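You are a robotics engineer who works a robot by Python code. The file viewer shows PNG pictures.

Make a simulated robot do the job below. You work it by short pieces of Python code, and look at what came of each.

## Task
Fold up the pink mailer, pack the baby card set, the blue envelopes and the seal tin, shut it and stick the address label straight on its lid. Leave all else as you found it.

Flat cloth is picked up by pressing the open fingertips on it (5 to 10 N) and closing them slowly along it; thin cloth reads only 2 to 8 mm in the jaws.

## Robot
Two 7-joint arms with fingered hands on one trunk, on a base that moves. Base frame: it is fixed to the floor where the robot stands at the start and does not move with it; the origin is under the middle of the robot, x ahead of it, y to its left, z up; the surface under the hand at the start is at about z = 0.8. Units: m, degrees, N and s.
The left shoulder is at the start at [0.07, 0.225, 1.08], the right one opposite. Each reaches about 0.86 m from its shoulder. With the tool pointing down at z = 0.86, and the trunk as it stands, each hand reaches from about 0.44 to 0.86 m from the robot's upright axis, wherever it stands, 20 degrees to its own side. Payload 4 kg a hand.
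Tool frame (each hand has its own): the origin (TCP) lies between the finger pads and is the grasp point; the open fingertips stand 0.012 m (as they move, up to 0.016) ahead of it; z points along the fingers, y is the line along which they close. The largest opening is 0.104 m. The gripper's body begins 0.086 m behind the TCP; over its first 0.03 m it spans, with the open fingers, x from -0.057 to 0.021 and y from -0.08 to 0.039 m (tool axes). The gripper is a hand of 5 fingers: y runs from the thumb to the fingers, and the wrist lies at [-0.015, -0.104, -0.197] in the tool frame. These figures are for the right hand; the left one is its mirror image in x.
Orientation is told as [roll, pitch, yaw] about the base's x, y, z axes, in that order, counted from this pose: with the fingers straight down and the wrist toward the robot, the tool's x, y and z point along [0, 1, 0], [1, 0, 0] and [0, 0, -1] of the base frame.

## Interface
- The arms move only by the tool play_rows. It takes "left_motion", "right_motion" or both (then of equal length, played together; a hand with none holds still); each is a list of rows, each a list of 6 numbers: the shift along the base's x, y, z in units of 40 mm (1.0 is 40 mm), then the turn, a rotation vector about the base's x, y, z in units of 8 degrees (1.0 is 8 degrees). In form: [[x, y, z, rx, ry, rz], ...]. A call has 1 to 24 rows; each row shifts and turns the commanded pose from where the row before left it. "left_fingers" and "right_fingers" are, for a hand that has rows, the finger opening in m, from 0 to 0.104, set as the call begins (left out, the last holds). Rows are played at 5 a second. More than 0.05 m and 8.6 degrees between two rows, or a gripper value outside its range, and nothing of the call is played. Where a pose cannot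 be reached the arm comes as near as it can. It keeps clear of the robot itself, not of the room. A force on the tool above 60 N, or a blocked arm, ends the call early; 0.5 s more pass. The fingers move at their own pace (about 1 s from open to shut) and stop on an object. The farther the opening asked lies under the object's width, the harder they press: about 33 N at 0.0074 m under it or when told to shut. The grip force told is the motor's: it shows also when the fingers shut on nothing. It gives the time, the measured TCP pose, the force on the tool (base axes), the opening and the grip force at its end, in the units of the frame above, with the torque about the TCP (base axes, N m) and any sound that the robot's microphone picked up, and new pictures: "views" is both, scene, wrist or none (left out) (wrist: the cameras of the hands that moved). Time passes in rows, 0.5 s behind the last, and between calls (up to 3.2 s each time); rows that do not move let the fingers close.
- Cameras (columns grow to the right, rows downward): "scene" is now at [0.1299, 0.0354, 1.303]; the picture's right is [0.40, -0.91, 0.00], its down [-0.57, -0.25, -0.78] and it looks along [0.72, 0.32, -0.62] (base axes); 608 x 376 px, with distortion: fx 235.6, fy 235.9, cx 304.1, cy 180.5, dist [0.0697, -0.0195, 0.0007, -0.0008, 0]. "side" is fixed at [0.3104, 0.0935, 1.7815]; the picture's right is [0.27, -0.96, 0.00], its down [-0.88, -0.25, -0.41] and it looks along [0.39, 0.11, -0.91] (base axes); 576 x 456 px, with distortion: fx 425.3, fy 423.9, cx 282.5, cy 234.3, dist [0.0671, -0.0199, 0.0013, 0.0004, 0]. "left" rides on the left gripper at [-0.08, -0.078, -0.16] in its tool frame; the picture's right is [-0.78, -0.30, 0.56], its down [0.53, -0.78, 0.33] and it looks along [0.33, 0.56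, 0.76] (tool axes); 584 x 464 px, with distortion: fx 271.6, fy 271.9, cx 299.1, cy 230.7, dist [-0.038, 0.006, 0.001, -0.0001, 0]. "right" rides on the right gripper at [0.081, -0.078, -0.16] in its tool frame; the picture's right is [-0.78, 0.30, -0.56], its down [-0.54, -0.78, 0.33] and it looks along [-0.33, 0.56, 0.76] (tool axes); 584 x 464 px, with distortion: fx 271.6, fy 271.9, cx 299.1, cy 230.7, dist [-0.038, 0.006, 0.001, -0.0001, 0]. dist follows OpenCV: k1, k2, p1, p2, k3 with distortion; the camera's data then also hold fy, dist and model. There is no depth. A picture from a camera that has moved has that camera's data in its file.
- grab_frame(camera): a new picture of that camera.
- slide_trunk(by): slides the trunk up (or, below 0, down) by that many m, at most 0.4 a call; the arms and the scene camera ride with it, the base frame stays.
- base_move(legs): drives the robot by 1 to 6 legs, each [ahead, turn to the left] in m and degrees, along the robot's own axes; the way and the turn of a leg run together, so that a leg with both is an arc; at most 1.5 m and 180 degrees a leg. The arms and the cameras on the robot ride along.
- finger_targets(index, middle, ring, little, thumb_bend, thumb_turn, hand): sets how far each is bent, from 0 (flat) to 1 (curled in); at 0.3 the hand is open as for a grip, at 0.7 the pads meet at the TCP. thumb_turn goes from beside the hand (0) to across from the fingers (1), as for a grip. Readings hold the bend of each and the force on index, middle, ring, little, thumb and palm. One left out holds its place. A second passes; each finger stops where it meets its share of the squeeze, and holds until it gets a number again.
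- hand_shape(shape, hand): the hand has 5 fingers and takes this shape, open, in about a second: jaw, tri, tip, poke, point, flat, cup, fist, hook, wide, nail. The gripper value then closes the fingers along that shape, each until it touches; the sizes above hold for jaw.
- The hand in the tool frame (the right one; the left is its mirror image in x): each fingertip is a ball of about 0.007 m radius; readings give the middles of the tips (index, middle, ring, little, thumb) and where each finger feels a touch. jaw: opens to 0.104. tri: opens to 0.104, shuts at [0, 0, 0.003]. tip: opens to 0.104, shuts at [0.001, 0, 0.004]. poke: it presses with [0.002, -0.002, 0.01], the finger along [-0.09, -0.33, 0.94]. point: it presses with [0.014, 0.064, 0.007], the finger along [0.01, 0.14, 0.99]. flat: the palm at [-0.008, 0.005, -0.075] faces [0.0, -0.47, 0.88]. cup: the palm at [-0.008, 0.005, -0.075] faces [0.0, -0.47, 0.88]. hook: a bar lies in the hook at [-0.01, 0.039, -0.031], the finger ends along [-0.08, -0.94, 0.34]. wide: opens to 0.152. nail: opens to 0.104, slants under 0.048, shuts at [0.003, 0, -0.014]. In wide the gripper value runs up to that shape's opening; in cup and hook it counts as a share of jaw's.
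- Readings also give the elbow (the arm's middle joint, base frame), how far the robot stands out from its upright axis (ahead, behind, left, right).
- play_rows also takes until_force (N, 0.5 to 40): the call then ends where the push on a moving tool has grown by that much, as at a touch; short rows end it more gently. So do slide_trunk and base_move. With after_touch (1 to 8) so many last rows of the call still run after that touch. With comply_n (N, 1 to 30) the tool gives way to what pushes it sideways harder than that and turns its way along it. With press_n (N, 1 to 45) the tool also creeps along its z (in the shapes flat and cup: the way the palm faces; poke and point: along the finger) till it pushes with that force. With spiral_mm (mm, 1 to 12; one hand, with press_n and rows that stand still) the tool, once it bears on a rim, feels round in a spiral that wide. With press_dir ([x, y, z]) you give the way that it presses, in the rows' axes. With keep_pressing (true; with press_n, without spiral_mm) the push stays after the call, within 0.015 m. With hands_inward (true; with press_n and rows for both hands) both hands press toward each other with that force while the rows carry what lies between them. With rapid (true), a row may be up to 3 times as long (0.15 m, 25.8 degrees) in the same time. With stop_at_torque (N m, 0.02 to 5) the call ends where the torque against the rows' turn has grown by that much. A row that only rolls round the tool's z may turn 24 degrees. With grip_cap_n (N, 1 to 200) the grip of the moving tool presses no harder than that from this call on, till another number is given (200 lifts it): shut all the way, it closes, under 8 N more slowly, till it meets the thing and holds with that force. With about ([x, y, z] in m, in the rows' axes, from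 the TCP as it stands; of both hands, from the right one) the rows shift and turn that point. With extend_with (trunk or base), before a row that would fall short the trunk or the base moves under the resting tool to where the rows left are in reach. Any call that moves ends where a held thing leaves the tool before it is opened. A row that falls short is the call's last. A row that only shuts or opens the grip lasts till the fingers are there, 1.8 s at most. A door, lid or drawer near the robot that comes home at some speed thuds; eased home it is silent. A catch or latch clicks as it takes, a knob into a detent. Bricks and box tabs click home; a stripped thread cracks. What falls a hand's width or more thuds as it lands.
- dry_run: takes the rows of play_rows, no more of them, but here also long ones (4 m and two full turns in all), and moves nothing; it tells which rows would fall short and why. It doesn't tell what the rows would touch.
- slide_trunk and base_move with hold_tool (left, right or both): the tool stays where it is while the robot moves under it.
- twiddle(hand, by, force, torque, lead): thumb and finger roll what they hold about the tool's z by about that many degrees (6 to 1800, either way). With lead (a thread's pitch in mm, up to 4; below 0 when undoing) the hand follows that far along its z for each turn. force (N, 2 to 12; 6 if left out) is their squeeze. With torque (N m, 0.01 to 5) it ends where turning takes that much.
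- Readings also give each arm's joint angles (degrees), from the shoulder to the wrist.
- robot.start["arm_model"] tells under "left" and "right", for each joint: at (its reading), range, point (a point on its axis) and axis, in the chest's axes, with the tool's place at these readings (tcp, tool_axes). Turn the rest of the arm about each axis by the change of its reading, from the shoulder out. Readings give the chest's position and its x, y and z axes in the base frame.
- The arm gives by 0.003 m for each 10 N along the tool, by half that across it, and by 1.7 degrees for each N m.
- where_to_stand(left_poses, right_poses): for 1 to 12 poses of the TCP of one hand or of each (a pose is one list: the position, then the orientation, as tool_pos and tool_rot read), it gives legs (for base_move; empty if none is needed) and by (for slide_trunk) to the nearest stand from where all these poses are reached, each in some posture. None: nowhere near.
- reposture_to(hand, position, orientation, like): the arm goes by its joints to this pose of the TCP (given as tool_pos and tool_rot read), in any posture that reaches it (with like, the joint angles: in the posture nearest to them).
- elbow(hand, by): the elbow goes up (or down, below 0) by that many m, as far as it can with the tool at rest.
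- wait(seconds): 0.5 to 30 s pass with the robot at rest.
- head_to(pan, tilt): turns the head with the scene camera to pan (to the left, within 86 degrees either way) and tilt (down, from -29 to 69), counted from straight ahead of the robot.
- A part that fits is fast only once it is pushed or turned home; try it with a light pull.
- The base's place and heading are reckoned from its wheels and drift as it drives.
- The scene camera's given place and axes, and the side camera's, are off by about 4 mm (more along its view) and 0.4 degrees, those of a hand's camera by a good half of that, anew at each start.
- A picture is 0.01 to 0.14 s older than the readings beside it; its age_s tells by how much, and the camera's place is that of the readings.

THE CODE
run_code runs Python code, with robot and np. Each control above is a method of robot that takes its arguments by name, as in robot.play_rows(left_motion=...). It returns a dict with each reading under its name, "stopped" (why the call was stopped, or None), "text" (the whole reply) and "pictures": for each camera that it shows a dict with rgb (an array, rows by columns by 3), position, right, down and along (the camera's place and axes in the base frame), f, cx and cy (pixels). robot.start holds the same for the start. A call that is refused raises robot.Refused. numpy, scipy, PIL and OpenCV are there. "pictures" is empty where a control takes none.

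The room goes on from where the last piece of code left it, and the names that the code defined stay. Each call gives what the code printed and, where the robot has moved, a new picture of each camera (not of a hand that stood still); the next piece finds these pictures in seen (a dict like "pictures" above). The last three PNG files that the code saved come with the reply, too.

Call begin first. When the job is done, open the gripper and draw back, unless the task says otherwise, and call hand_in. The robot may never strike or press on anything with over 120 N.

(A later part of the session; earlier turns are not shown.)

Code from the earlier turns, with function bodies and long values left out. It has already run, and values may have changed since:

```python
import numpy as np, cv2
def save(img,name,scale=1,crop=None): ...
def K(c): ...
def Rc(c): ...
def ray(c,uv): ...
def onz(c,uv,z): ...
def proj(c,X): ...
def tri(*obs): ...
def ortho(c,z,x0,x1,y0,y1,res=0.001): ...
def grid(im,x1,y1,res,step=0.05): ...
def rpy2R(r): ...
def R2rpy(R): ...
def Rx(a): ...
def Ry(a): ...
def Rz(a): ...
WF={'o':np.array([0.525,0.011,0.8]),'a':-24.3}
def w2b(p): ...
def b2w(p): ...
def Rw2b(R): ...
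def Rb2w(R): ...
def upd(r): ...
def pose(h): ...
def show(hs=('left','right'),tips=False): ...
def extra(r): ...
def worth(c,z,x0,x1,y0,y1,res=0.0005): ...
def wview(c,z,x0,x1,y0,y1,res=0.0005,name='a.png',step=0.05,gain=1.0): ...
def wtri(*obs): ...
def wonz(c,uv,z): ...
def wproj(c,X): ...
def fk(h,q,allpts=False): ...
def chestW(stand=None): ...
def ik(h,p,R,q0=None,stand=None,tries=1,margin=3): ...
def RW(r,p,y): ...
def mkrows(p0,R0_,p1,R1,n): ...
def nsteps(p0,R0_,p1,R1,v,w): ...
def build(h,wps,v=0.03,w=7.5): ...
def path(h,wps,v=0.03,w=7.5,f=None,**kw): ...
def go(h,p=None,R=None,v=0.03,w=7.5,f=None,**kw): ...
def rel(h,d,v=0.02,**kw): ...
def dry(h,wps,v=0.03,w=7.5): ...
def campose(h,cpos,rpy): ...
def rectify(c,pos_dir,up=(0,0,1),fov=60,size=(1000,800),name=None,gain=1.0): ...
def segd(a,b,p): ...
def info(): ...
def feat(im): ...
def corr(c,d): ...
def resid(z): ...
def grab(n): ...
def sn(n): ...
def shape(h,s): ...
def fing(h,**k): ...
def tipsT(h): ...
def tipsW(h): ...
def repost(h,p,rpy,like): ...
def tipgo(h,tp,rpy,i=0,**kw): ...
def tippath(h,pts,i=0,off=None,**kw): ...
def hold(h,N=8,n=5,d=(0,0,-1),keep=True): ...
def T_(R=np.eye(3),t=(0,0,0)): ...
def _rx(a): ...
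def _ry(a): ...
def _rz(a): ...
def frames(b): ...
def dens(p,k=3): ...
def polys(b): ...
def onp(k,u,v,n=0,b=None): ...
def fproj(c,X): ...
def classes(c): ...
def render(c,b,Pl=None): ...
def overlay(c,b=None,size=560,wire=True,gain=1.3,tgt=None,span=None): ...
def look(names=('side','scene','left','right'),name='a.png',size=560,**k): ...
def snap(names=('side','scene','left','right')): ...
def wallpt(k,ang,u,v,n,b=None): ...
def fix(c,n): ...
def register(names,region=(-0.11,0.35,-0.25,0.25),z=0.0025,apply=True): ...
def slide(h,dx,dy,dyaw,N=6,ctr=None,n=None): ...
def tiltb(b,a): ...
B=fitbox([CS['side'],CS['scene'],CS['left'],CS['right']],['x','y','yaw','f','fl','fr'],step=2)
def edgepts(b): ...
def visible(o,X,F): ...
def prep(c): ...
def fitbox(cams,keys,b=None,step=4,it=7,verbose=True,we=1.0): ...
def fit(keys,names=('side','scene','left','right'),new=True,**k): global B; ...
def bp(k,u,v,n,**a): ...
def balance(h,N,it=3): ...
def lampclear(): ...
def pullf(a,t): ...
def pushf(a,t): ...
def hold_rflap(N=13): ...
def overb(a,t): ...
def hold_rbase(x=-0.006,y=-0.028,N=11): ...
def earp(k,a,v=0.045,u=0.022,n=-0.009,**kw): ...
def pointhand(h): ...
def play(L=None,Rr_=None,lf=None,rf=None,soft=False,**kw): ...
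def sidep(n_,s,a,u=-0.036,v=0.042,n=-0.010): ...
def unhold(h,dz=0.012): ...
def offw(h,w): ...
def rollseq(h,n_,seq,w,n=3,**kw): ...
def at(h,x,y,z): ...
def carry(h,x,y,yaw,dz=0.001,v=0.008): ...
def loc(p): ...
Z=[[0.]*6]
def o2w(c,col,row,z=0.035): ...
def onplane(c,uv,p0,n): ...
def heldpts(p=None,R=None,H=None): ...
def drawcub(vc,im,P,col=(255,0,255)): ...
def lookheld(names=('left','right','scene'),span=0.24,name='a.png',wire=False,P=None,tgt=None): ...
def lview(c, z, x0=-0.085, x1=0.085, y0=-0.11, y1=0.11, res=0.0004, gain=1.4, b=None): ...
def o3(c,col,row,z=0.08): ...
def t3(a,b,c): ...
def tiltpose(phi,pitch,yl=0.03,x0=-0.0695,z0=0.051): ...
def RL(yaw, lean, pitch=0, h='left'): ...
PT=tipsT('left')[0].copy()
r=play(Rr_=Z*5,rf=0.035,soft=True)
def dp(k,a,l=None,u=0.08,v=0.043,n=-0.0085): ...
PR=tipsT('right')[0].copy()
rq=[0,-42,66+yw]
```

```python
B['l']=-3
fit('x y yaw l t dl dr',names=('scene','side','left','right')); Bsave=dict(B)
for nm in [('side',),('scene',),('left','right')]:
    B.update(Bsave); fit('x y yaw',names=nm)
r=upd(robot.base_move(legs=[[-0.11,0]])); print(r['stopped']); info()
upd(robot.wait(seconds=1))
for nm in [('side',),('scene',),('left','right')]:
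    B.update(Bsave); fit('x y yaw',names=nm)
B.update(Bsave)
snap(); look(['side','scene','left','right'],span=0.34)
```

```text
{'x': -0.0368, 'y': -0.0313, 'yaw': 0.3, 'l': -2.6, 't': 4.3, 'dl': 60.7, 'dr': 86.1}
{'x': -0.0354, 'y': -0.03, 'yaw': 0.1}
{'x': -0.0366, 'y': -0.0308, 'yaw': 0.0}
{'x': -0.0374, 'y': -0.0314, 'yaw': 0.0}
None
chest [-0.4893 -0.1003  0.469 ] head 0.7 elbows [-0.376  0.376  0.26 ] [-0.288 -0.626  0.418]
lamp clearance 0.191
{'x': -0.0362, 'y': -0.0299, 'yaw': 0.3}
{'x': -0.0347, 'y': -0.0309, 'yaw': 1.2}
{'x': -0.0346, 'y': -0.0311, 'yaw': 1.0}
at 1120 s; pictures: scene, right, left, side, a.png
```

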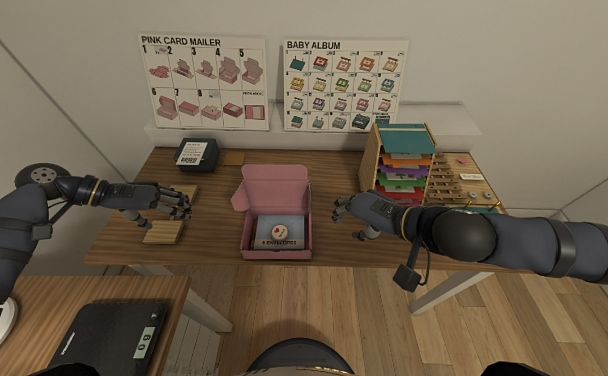

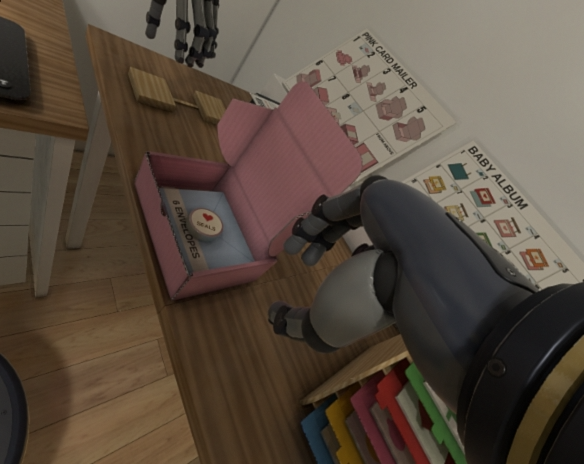

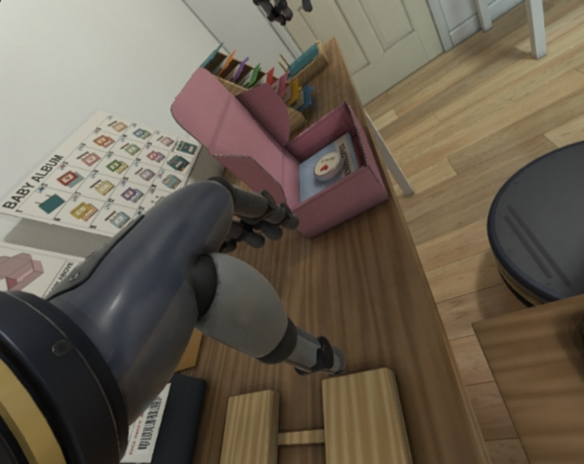

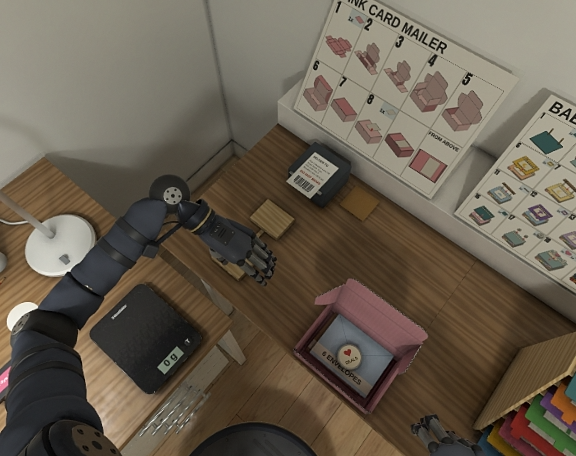

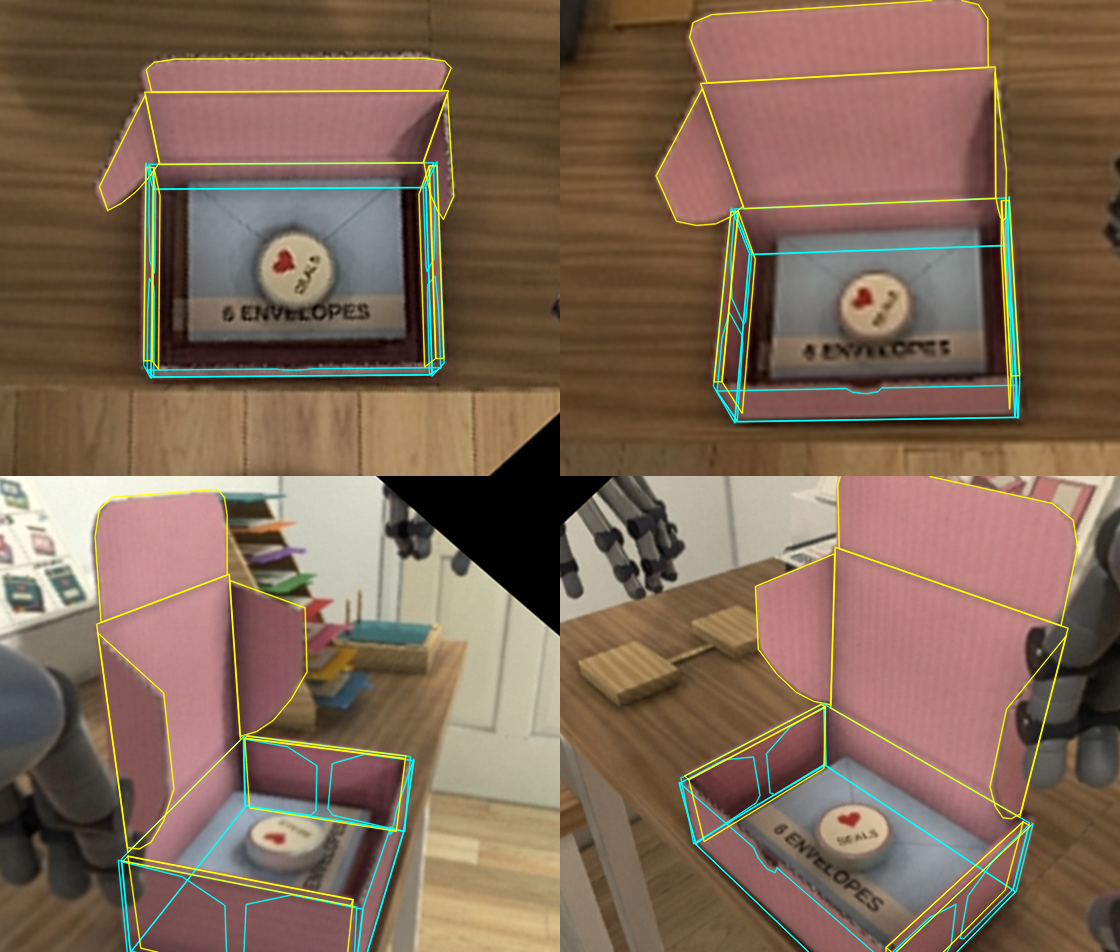

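```python
WF['o']=w2b([0.002,0.0,0]); WF['a']+=0.3
fit('x y yaw l t dl dr',names=('scene','side','left','right')); yw=B['yaw']
Rr=[0,-8,20]
p=at('r',0.001,-0.002,0)
print(ik('right',[p[0],p[1],0.052],RW(*Rr)))
go('right',[-0.13,-0.13,0.15],[0,-12,35],v=0.025,f=0.014)
go('right',[p[0]-0.04,p[1],0.11],Rr,v=0.02)
go('right',[p[0],p[1],0.07],Rr,v=0.012,until_force=2.5)
rel('right',[0,0,-0.025],v=0.003,until_force=2); hold('right',6)
show(['right'],tips=True)
shape('left','point')
rp=[0,-46,-80+yw]
tippath('left',[(dp('l',B['dl'],v=0.05,n=-0.04),rp)],off=PT,v=0.02)
fit('x y yaw l dl',names=('scene','side','left','right'))
look(['left','right','scene','side'],span=0.3,tgt=bp('l',0.05,0.02,0.02))
```

```text
{'x': -0.0366, 'y': -0.0307, 'yaw': 0.4, 'l': -2.6, 't': 5.1, 'dl': 60.7, 'dr': 87.0}
(np.float64(0.0), array([ 52.,  17., -94., 104.,   7., -73.,  79.]), array([-0.167, -0.4  ,  0.27 ]))
right p [-0.0361 -0.0322  0.0532] rpy [-0.1 -7.9 19.9] F [ 0.4 -0.7  4.8] w 0.0158 g 0.0 tri ff [0.0, 0.0, 0.1, 0.0, 5.2, 0.1] q [50.4, 17.1, -92.4, 104.3, 6.0, -73.3, 77.9]
   tips [[-0.0258, -0.0198, 0.0506], [-0.0194, -0.0356, 0.0514], [-0.041, -0.0603, 0.1068], [-0.039, -0.0722, 0.1135], [-0.0493, -0.0366, 0.0495]]
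  >> left_mean force: [-0.08, 0.04, 0.33]
  >> right_mean force: [-0.06, -0.78, 4.44]
  >> right_still pressing with: 6
  >> right_touch: [-, -, -, -, [0.0033, -0.0166, 0.0125]]
  >> right joints allow a turn about the tool's z of: [70.0, -70.0]
{'x': -0.0385, 'y': -0.0298, 'yaw': 0.7, 'l': -2.9, 'dl': 60.6}
at 1133 s; pictures: scene, right, left, side, a.png
```

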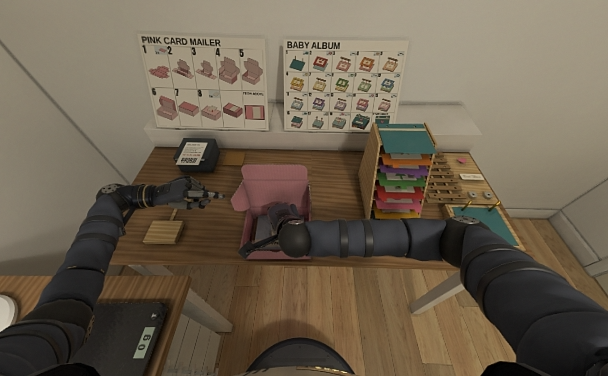

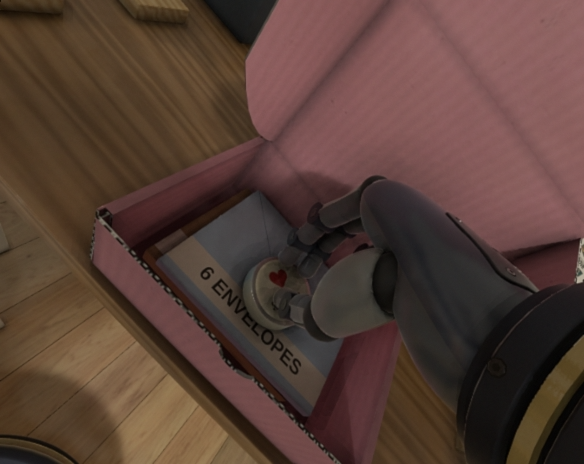

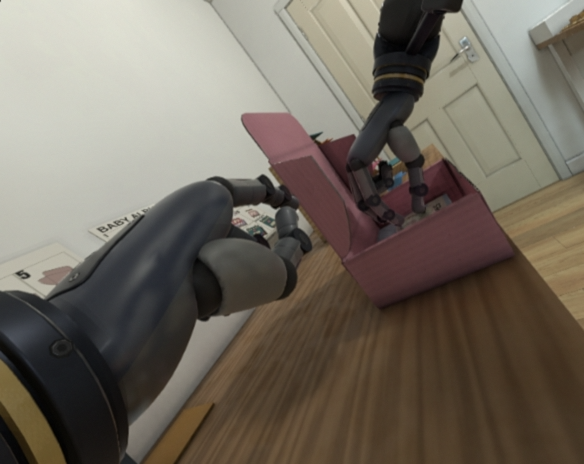

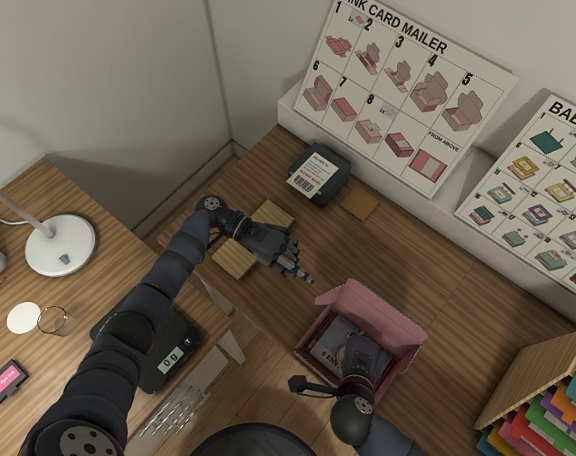

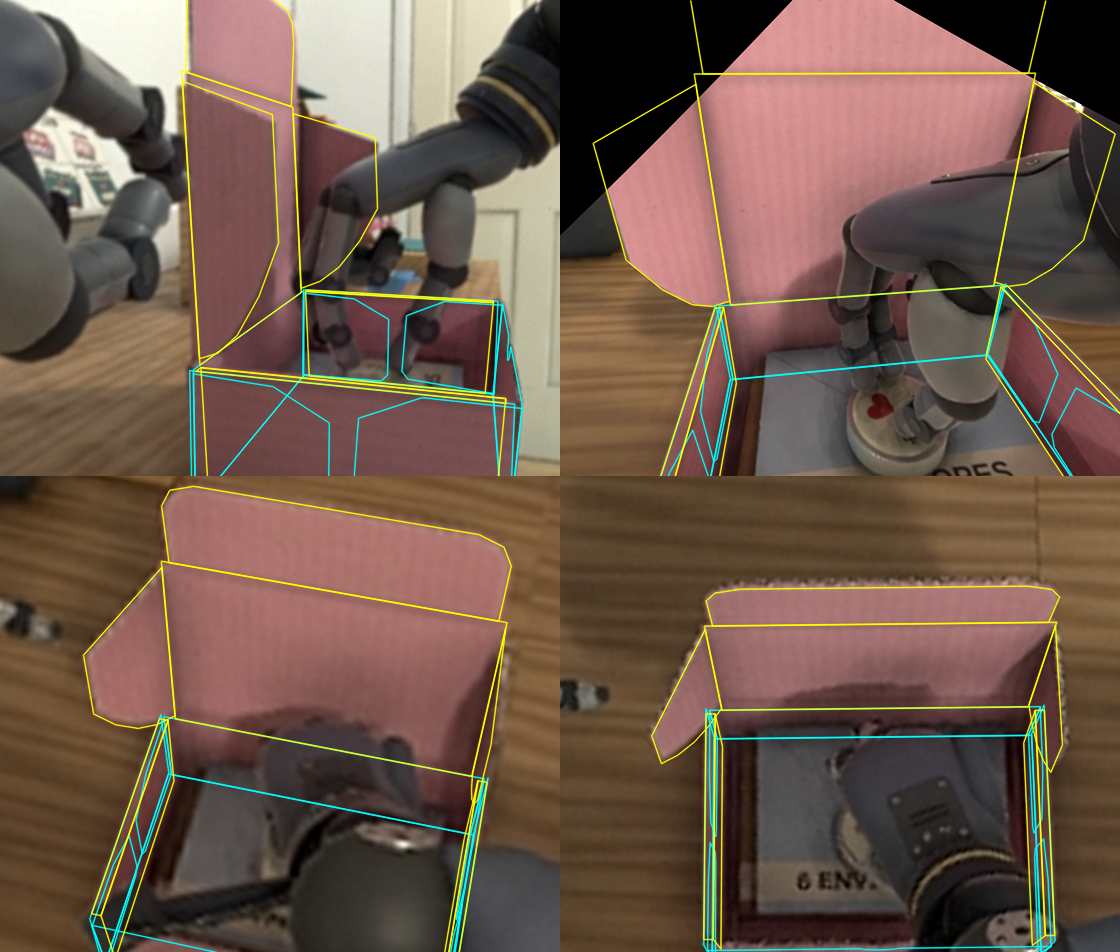

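```python
B.update(x=-0.0372,y=-0.0303,yaw=0.5)
tippath('left',[(dp('l',a,l,v=v,n=n),rp,2) for a,l,v,n in [(61,-3,0.044,-0.018),(64,-2,0.044,-0.0085),(76,0,0.043,-0.0085),(90,-1,0.042,-0.0085),(103,-4,0.041,-0.0085),(116,-6,0.041,-0.0085)]],off=PT)
upd(robot.wait(seconds=0.5)); show(['left','right'])
B['dl']=114;B['l']=-8
fit('l dl',names=('scene','side','left','right'))
print('tip in flap frame',(np.linalg.inv(frames(B)['dl'])@np.r_[tipsW('left')[0],1])[:3].round(4))
look(['left','right','scene','side'],span=0.3,tgt=bp('l',0.07,0.04,0.02))
upd(robot.wait(seconds=4.5))
tippath('left',[(dp('l',a,l,v=0.041),rp,3) for a,l in [(100,-5),(80,-4)]],off=PT)
rel('left',[0,0.05,0],v=0.012)
upd(robot.wait(seconds=1.0))
B['dl']=88;B['l']=-4
fit('l dl',names=('scene','side','left','right'))
look(['left','right','scene','side'],span=0.3,tgt=bp('l',0.07,0.04,0.02),name='b.png')
```

```text
left p [0.0036 0.092  0.108 ] rpy [ -0.  -45.8 -79.4] F [-0.4  0.2 -0.6] w 0.0001 g 0.1 point ff [1.1, 0.0, 0.1, 0.1, 0.0, 0.0] q [14.2, 25.7, -2.1, 75.7, 108.1, -84.1, -88.8]
right p [-0.037  -0.0321  0.0516] rpy [ 0.1 -8.1 19.9] F [0.6 0.2 6.3] w 0.0147 g 0.1 tri ff [0.0, 0.0, 0.0, 0.1, 6.0, 0.0] q [50.4, 17.2, -92.3, 104.4, 6.0, -73.2, 77.9]
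  >> left_mean force: [0.12, 1.23, 0.17]
  >> left_touch: [[-0.0116, 0.0705, 0.005], -, -, -, -]
  >> right_mean force: [-0.09, 0.36, 5.53]
  >> right_still pressing with: 6
  >> right_touch: [-, -, -, -, [0.004, -0.0178, 0.0119]]
{'l': -5.2, 'dl': 122.0}
tip in flap frame [ 0.0839  0.0385 -0.0106]
{'l': -3.2, 'dl': 92.6}
at 1145 s; pictures: scene, left, side, a.png, b.png
```

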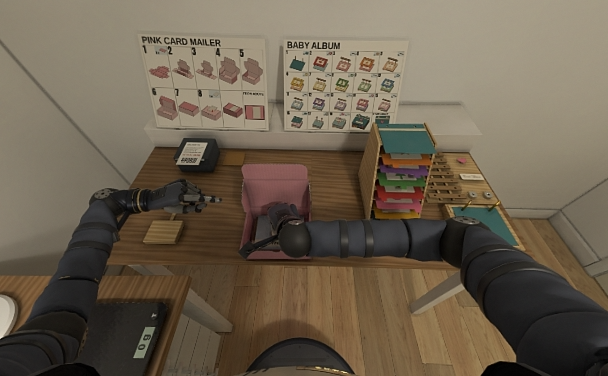

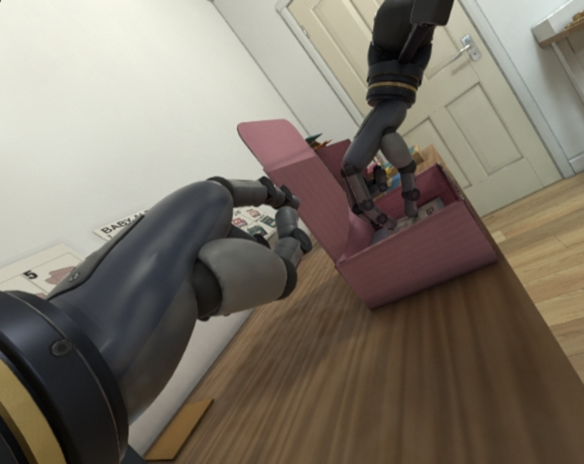

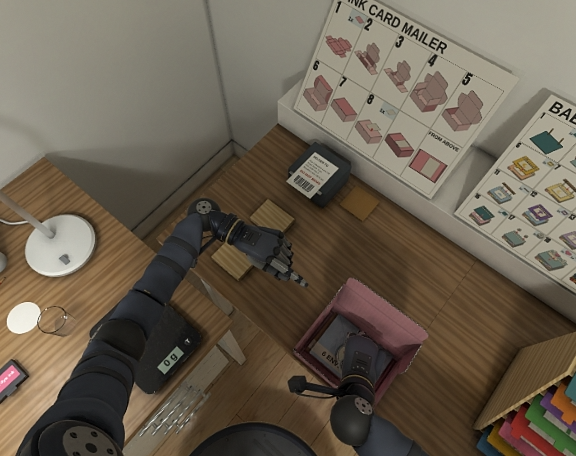

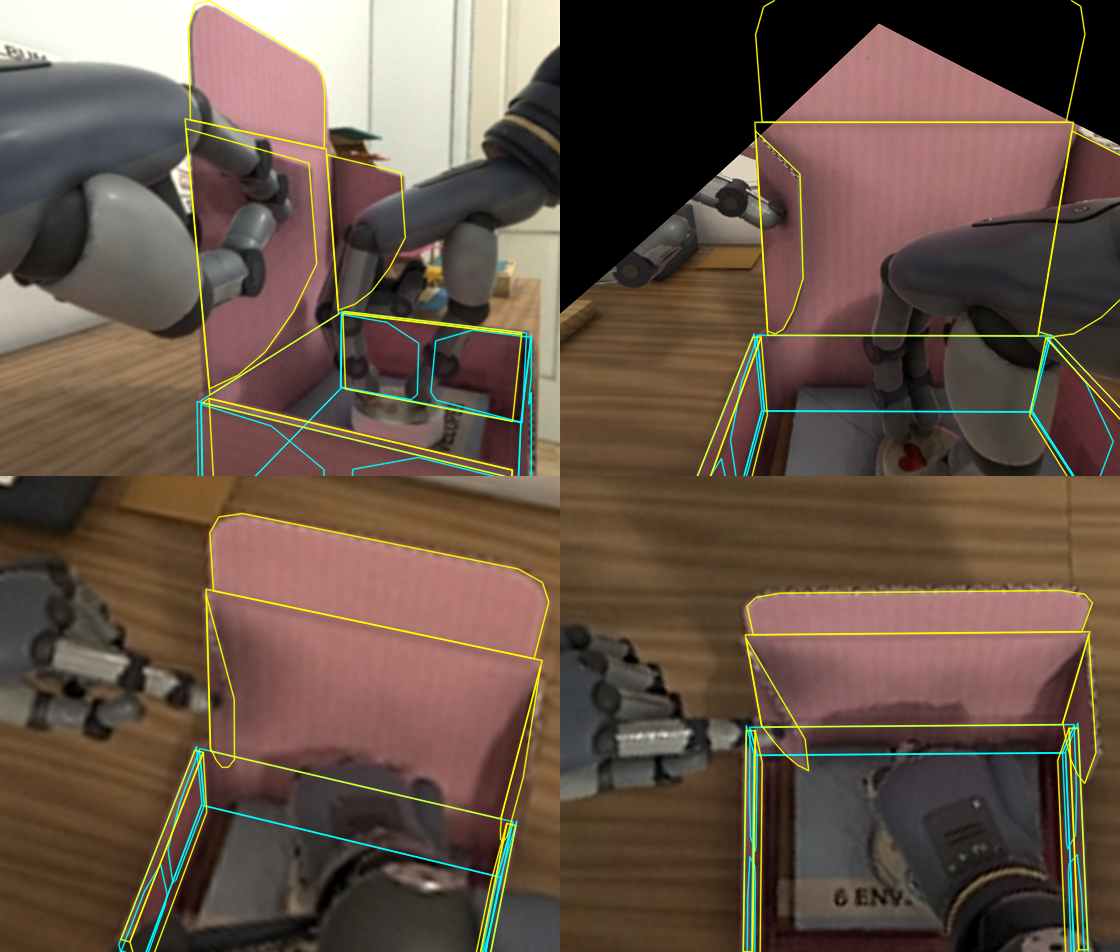

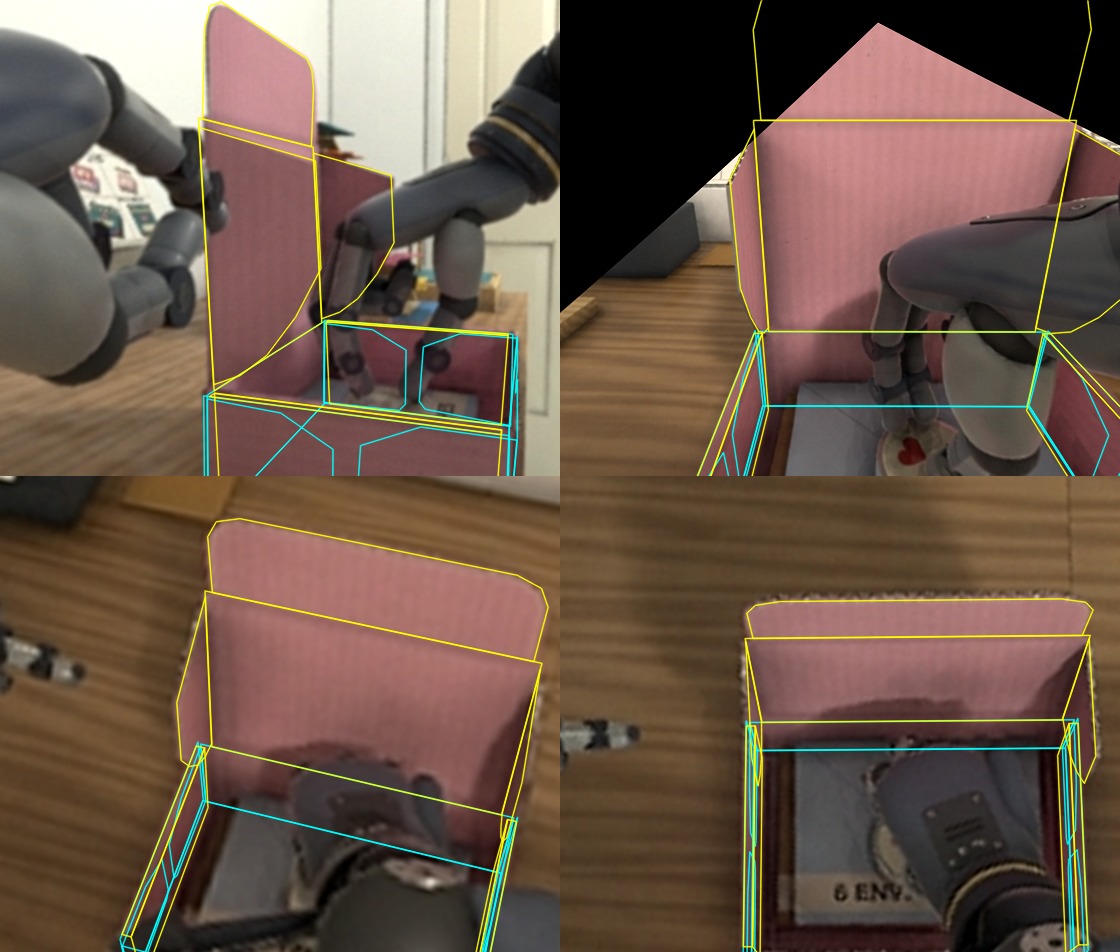

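```python
import inspect
print(B)
show(['left','right'])
snap()
look(('side','scene','left','right'))
```

```text
{'x': -0.0372, 'y': -0.0303, 'z': 0.0027, 'yaw': 0.5, 'roll': 0, 'pitch': 0, 'f': 86.66713825811553, 'b': 90, 'l': -3.191271574221524, 't': 5.127741254110021, 'dl': 92.6068388110356, 'dr': 86.98192258477927, 'fl': 90, 'fr': 90, 'bl': 90, 'br': 90, 'sl': 90, 'sr': 90, 'pl': 90, 'pr': 90, 'il': 90, 'ir': 90}
left p [0.0001 0.1681 0.1045] rpy [ -0.  -46.2 -79.5] F [-0.1 -0.3  0.1] w 0.0002 g 0.0 point ff [0.0, 0.0, 0.0, 0.1, 0.0, 0.0] q [17.1, 30.6, 1.5, 64.8, 111.7, -92.9, -94.5]
right p [-0.0376 -0.0308  0.0523] rpy [ 0.1 -8.1 19.9] F [-0.8  0.4  5.6] w 0.0146 g 0.1 tri ff [0.0, 0.1, 0.0, 0.1, 6.5, 0.0] q [50.4, 17.2, -92.3, 104.4, 6.0, -73.2, 77.9]
  >> left_mean force: [0.2, -0.03, -0.19]
  >> right_mean force: [0.33, 0.12, 5.57]
  >> right_still pressing with: 6
  >> right_touch: [-, -, -, -, [0.0037, -0.0172, 0.0129]]
at 1145 s; pictures: a.png
```

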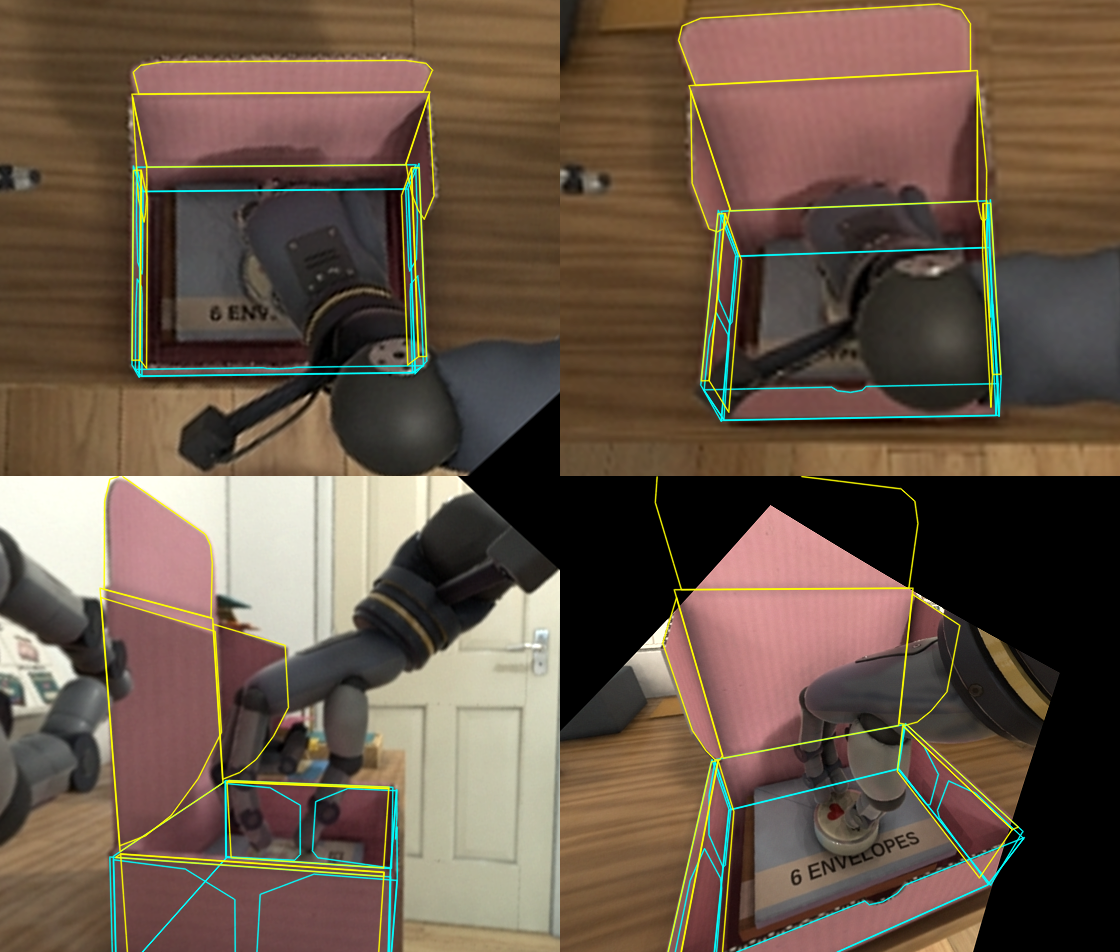

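```python
np.set_printoptions(precision=4,suppress=True)
for k,u,v in [('l',0,0),('l',0.1305,0),('l',0.1305,0.087),('t',0,0),('t',0.0595,0),('t',0.0595,0.07),('dl',0.08,0.043)]:
    print(k,u,v,bp(k,u,v,0), bp(k,u,v,0,l=90,t=90), loc(bp(k,u,v,0,l=90,t=90)))
print(tipsT('right')); print(tipsW('right'))
print(tipsW('left'))
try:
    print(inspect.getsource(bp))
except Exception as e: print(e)
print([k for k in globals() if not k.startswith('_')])
```

```text
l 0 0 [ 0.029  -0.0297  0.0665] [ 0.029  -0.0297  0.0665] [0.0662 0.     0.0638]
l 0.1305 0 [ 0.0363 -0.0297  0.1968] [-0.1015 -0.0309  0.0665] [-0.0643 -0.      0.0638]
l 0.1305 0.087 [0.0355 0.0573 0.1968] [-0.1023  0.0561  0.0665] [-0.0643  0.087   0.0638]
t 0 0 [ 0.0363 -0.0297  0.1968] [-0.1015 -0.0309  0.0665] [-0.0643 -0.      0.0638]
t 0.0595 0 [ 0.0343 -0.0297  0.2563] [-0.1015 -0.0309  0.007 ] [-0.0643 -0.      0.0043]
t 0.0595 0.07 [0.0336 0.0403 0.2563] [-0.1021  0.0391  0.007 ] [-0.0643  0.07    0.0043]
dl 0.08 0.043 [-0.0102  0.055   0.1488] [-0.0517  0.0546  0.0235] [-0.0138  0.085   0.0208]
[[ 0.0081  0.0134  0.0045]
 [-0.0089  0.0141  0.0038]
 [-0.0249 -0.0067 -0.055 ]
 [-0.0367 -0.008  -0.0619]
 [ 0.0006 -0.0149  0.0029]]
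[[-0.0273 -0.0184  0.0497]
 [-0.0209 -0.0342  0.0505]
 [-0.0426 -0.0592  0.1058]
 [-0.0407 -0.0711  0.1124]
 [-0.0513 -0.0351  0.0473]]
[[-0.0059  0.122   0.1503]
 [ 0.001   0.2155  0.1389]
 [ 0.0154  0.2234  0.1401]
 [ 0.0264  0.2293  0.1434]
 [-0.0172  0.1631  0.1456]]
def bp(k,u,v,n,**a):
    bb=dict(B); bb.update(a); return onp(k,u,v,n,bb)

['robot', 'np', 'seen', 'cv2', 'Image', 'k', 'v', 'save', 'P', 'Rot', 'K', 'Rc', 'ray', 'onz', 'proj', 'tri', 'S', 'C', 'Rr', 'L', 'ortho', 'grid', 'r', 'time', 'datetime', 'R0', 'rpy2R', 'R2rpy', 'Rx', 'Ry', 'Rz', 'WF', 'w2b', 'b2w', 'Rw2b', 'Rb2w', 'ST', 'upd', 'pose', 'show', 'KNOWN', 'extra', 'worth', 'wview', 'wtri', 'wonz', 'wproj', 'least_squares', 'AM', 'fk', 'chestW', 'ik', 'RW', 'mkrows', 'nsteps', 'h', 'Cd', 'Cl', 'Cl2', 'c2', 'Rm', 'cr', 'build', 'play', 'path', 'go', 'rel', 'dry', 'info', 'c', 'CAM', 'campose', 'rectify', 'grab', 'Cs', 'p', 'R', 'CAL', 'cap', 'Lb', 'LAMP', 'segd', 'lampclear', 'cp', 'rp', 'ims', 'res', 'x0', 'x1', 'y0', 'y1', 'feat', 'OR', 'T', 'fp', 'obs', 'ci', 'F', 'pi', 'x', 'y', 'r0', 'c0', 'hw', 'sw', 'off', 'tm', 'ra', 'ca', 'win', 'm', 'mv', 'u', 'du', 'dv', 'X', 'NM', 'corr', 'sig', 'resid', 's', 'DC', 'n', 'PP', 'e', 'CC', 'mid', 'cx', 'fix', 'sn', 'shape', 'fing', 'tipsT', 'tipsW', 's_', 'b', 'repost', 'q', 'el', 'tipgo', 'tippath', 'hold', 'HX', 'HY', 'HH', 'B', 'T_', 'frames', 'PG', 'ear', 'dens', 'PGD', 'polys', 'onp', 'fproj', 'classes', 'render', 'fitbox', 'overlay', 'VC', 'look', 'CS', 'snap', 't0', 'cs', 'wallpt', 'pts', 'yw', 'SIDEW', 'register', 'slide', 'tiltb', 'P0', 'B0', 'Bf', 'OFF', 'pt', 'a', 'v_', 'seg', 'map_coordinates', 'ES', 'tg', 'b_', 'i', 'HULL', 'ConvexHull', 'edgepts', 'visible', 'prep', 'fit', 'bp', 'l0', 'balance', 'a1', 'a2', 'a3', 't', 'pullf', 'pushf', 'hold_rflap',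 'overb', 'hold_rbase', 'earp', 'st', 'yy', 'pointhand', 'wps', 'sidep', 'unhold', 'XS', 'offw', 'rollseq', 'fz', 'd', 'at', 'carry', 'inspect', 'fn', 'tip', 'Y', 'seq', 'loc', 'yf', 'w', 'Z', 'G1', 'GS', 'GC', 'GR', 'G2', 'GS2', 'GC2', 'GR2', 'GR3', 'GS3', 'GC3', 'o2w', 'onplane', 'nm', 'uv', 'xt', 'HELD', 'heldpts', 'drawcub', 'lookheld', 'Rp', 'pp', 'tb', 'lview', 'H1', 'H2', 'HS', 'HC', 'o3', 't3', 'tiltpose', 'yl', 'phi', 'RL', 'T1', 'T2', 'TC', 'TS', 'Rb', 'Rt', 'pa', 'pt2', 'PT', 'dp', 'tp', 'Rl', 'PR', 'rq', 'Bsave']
at 1145 s; pictures: none, as the robot has not moved
```

```python
unhold('right')
p,R=pose('right')[:2]
path('right',[([-0.045,-0.031,0.10],[0,-8,20]),([-0.08,-0.031,0.17],[0,-8,15]),([-0.10,-0.03,0.29],[0,0,5])],v=0.025)
show(['right'])
print(fit('x y yaw l t dl dr f'))
print(B)
look()
```

```text
right p [-0.0997 -0.0322  0.2931] rpy [ 0.1 -0.3  5.2] F [0.2 0.1 0.8] w 0.0153 g 0.0 tri ff [0.0, 0.0, 0.1, 0.1, 0.0, 0.0] q [77.4, 6.2, -77.0, 122.8, 46.5, -114.9, 95.6]
  >> right joints allow a turn about the tool's z of: [80.0, -260.0]
{'x': -0.0374, 'y': -0.0318, 'yaw': 0.5, 'l': -1.9, 't': 1.3, 'dl': 91.5, 'dr': 88.6, 'f': 87.6}
None
{'x': -0.03738582267346257, 'y': -0.0317510757009573, 'z': 0.0027, 'yaw': 0.5, 'roll': 0, 'pitch': 0, 'f': 87.55371841811552, 'b': 90, 'l': -1.9408400357349984, 't': 1.2663760434177163, 'dl': 91.54191286437162, 'dr': 88.63042470595718, 'fl': 90, 'fr': 90, 'bl': 90, 'br': 90, 'sl': 90, 'sr': 90, 'pl': 90, 'pr': 90, 'il': 90, 'ir': 90}
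at 1149 s; pictures: scene, right, side, a.png
```

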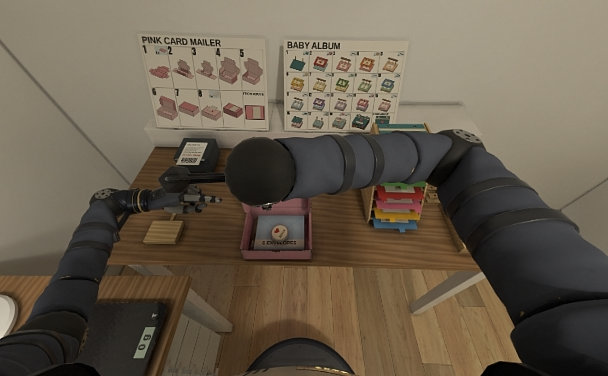

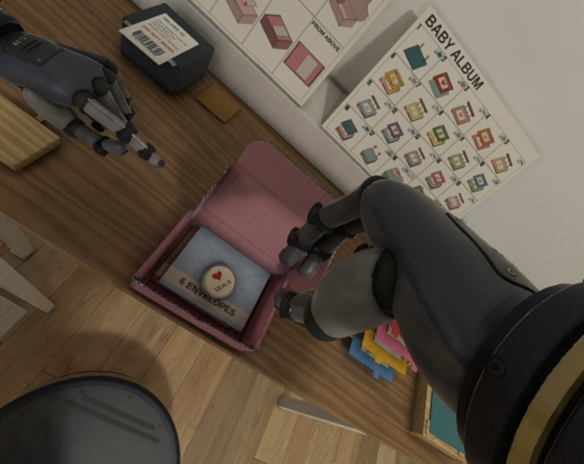

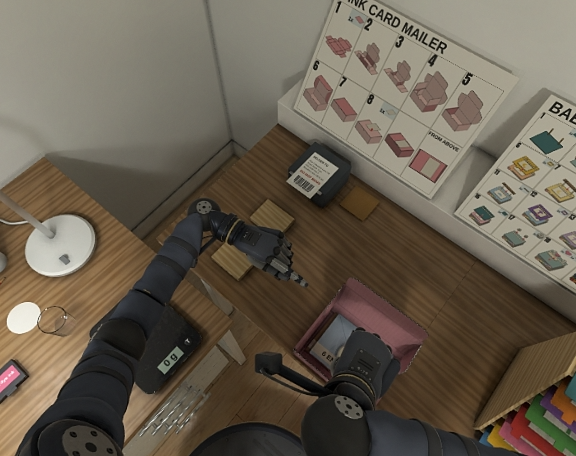

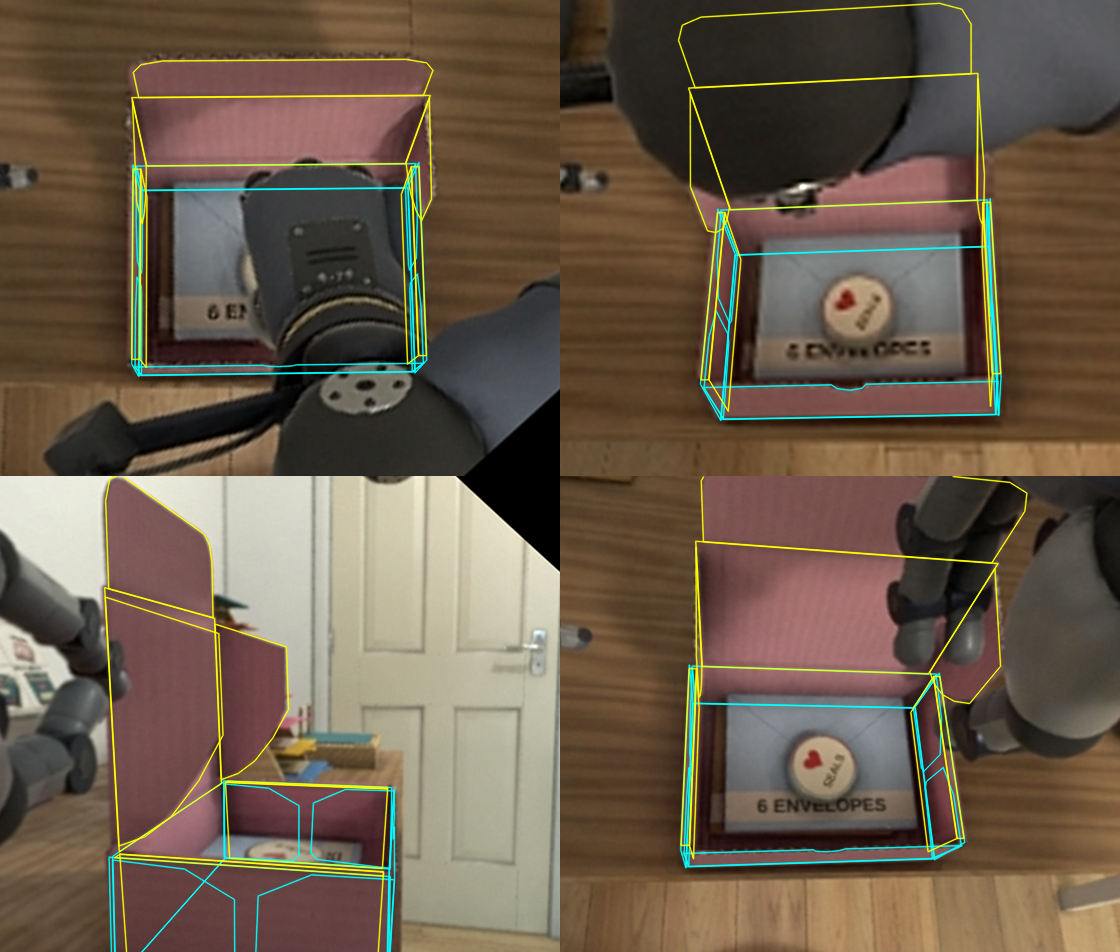

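```python
rel('left',[0,0.03,0.05])
P0t=bp('t',0.04,0,0); print(P0t)
path('right',[([-0.03,P0t[1],0.315],[0,0,0.5]),([P0t[0],P0t[1],0.295],[0,1,0.5])],f=0.05)
show(['right'],tips=True)
sched=[(0,-8,8),(0,-15,15),(10,-15,-8),(25,-15,-25),(45,-15,-42),(65,-15,-55),(80,-15,-62),(95,-15,-68)]
q=None
for t_,l_,pi_ in sched:
    p_=bp('t',0.04,0,0,t=t_,l=l_)
    print(t_,p_,pi_, ik('right',p_,RW(0,pi_,0.5)))
snap(); look()
```

```text
[ 0.0337 -0.0311  0.2369]
right p [ 0.0347 -0.0312  0.2922] rpy [-0.4  1.1  0.2] F [-0.3  0.1  0.5] w 0.0489 g 0.0 tri ff [0.0, 0.0, 0.1, 0.0, 0.1, 0.0] q [89.9, 9.4, -86.1, 98.5, 54.5, -92.9, 87.0]
   tips [[0.0668, -0.0221, 0.287], [0.0667, -0.0401, 0.2877], [0.0292, -0.0557, 0.3475], [0.0281, -0.0675, 0.3545], [0.0021, -0.0309, 0.2902]]
  >> right joints allow a turn about the tool's z of: [90.0, -170.0]
0 [ 0.0525 -0.031   0.2353] 8 (np.float64(0.0), array([ 85.,   9., -88.,  89.,  56., -87.,  81.]), array([-0.091, -0.35 ,  0.439]))
0 [ 0.0729 -0.0308  0.2312] 15 (np.float64(0.0), array([ 84.,   6., -85.,  78.,  62., -86.,  72.]), array([-0.091, -0.335,  0.435]))
10 [ 0.0661 -0.0308  0.2324] -8 (np.float64(0.0), array([ 85.,  10., -94.,  97.,  39., -86.,  92.]), array([-0.092, -0.355,  0.438]))
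25 [ 0.0556 -0.0309  0.2319] -25 (np.float64(0.0), array([  84.,    9., -103.,  106.,   19.,  -92.,  104.]), array([-0.092, -0.35 ,  0.43 ]))
45 [ 0.0426 -0.0311  0.2272] -42 (np.float64(0.0), array([  78.,    6., -110.,  108.,   -3., -103.,  109.]), array([-0.098, -0.337,  0.394]))
65 [ 0.0319 -0.0311  0.2183] -55 (np.float64(0.0), array([  67.,    6., -110.,  105.,  -27., -106.,  104.]), array([-0.119, -0.338,  0.332]))
80 [ 0.0263 -0.0312  0.2095] -62 (np.float64(0.0), array([  63.,    6., -113.,  101.,  -37., -108.,  105.]), array([-0.129, -0.334,  0.312]))
95 [ 0.0232 -0.0312  0.1995] -68 (np.float64(0.0), array([  64.,    3., -120.,   96.,  -40., -112.,  111.]), array([-0.128, -0.318,  0.314]))
at 1152 s; pictures: scene, right, left, side, a.png
```

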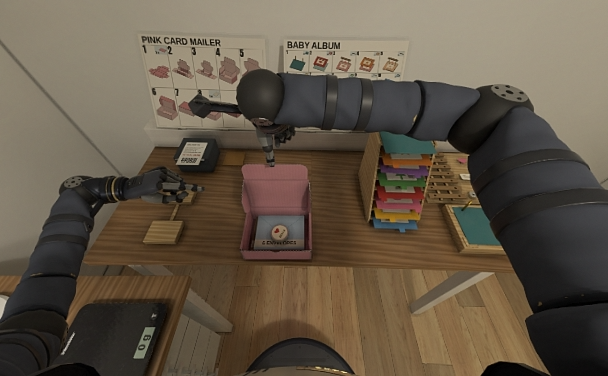

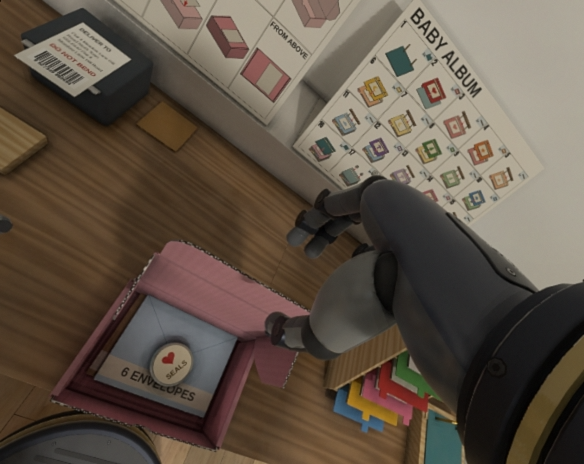

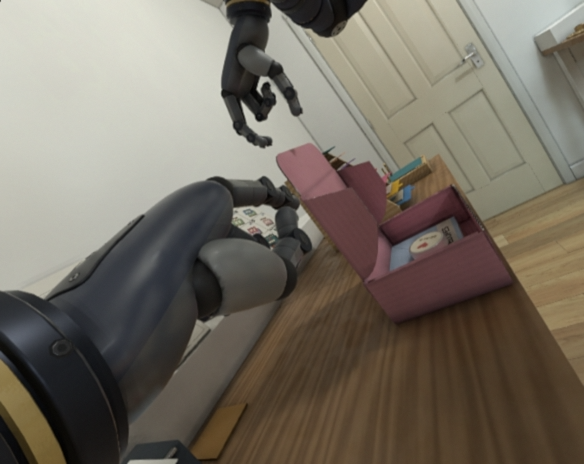

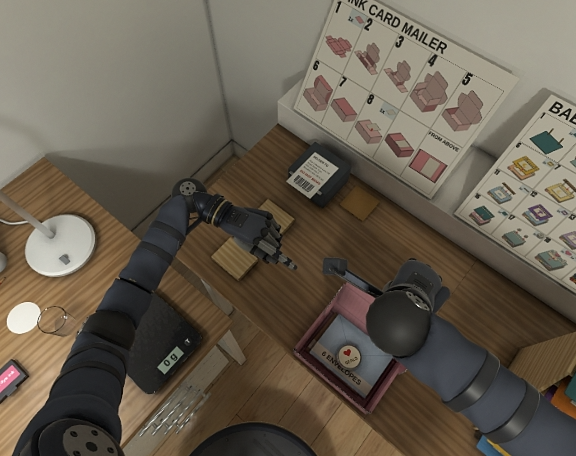

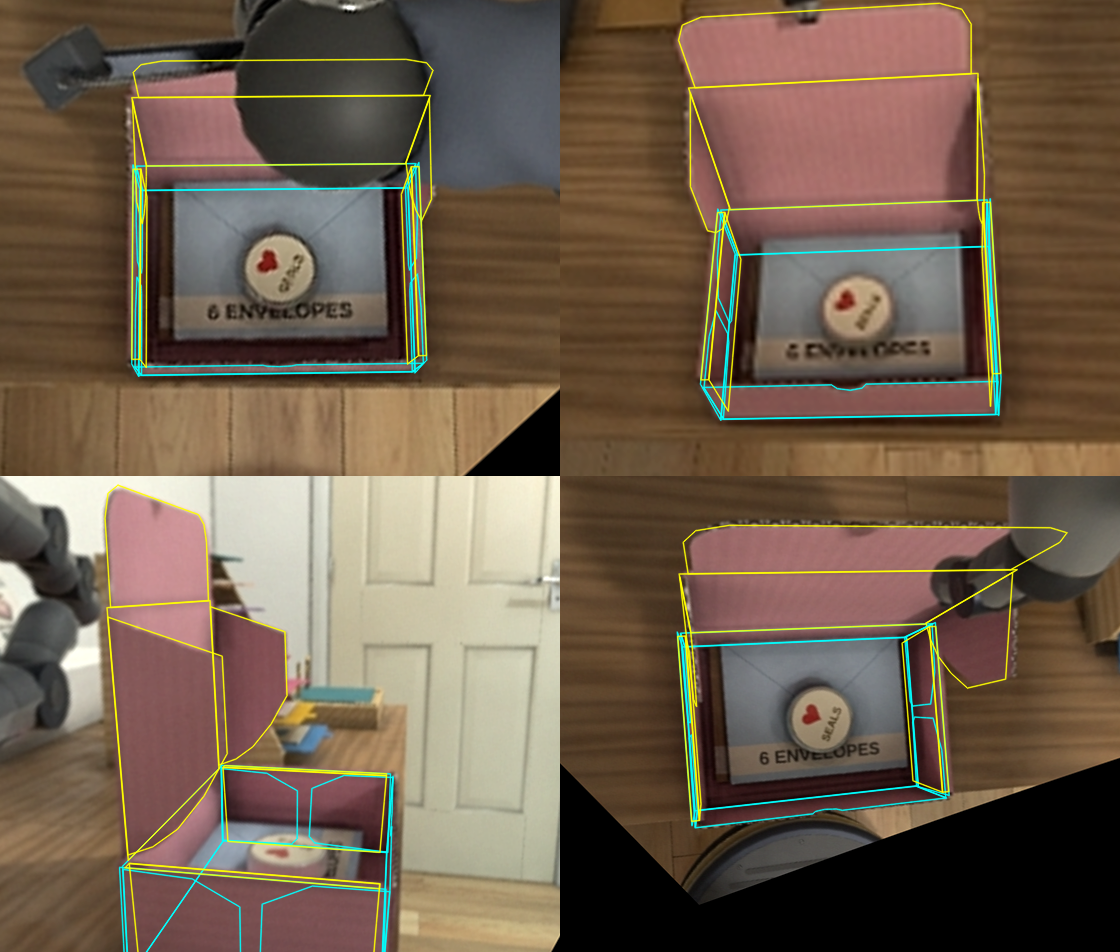

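```python
go('right',P0t+[0,0,0.0],[0,1,0.5],v=0.02)
show(['right'])
play(Rr_=Z*6,rf=0.0,grip_cap_n=25)
show(['right'],tips=True)
fit('x y yaw l t'); look()
```

```text
right p [ 0.0337 -0.0312  0.2358] rpy [0.1 1.1 0.3] F [ 0.6 -0.6  0.6] w 0.0489 g 0.0 tri ff [0.1, 0.0, 0.0, 0.0, 0.0, 0.0] q [85.4, 10.0, -90.8, 99.1, 49.3, -88.8, 90.1]
  >> right joints allow a turn about the tool's z of: [100.0, -180.0]
right p [ 0.0332 -0.0313  0.2359] rpy [0.2 0.9 0.2] F [ 0.2  0.1 -0.5] w 0.0003 g 24.8 tri ff [13.3, 9.6, 0.0, 0.0, 22.8, 0.1] q [85.3, 10.0, -90.8, 99.2, 49.2, -88.8, 90.1]
   tips [[0.037, -0.025, 0.2323], [0.0357, -0.0405, 0.2324], [0.028, -0.0573, 0.3], [0.0268, -0.0673, 0.3053], [0.026, -0.029, 0.2332]]
  >> left_mean force: [-0.03, 0.06, -0.05]
  >> right_mean force: [0.1, -0.06, 0.15]
  >> right_touch: [[0.0084, -0.0005, 0.0041], [-0.0093, -0.0015, 0.0029], -, -, [0.0006, -0.0026, 0.0025]]
  >> right joints allow a turn about the tool's z of: [100.0, -180.0]
{'x': -0.0448, 'y': -0.0191, 'yaw': -8.2, 'l': -3.2, 't': -0.7}
at 1157 s; pictures: scene, right, side, a.png
```

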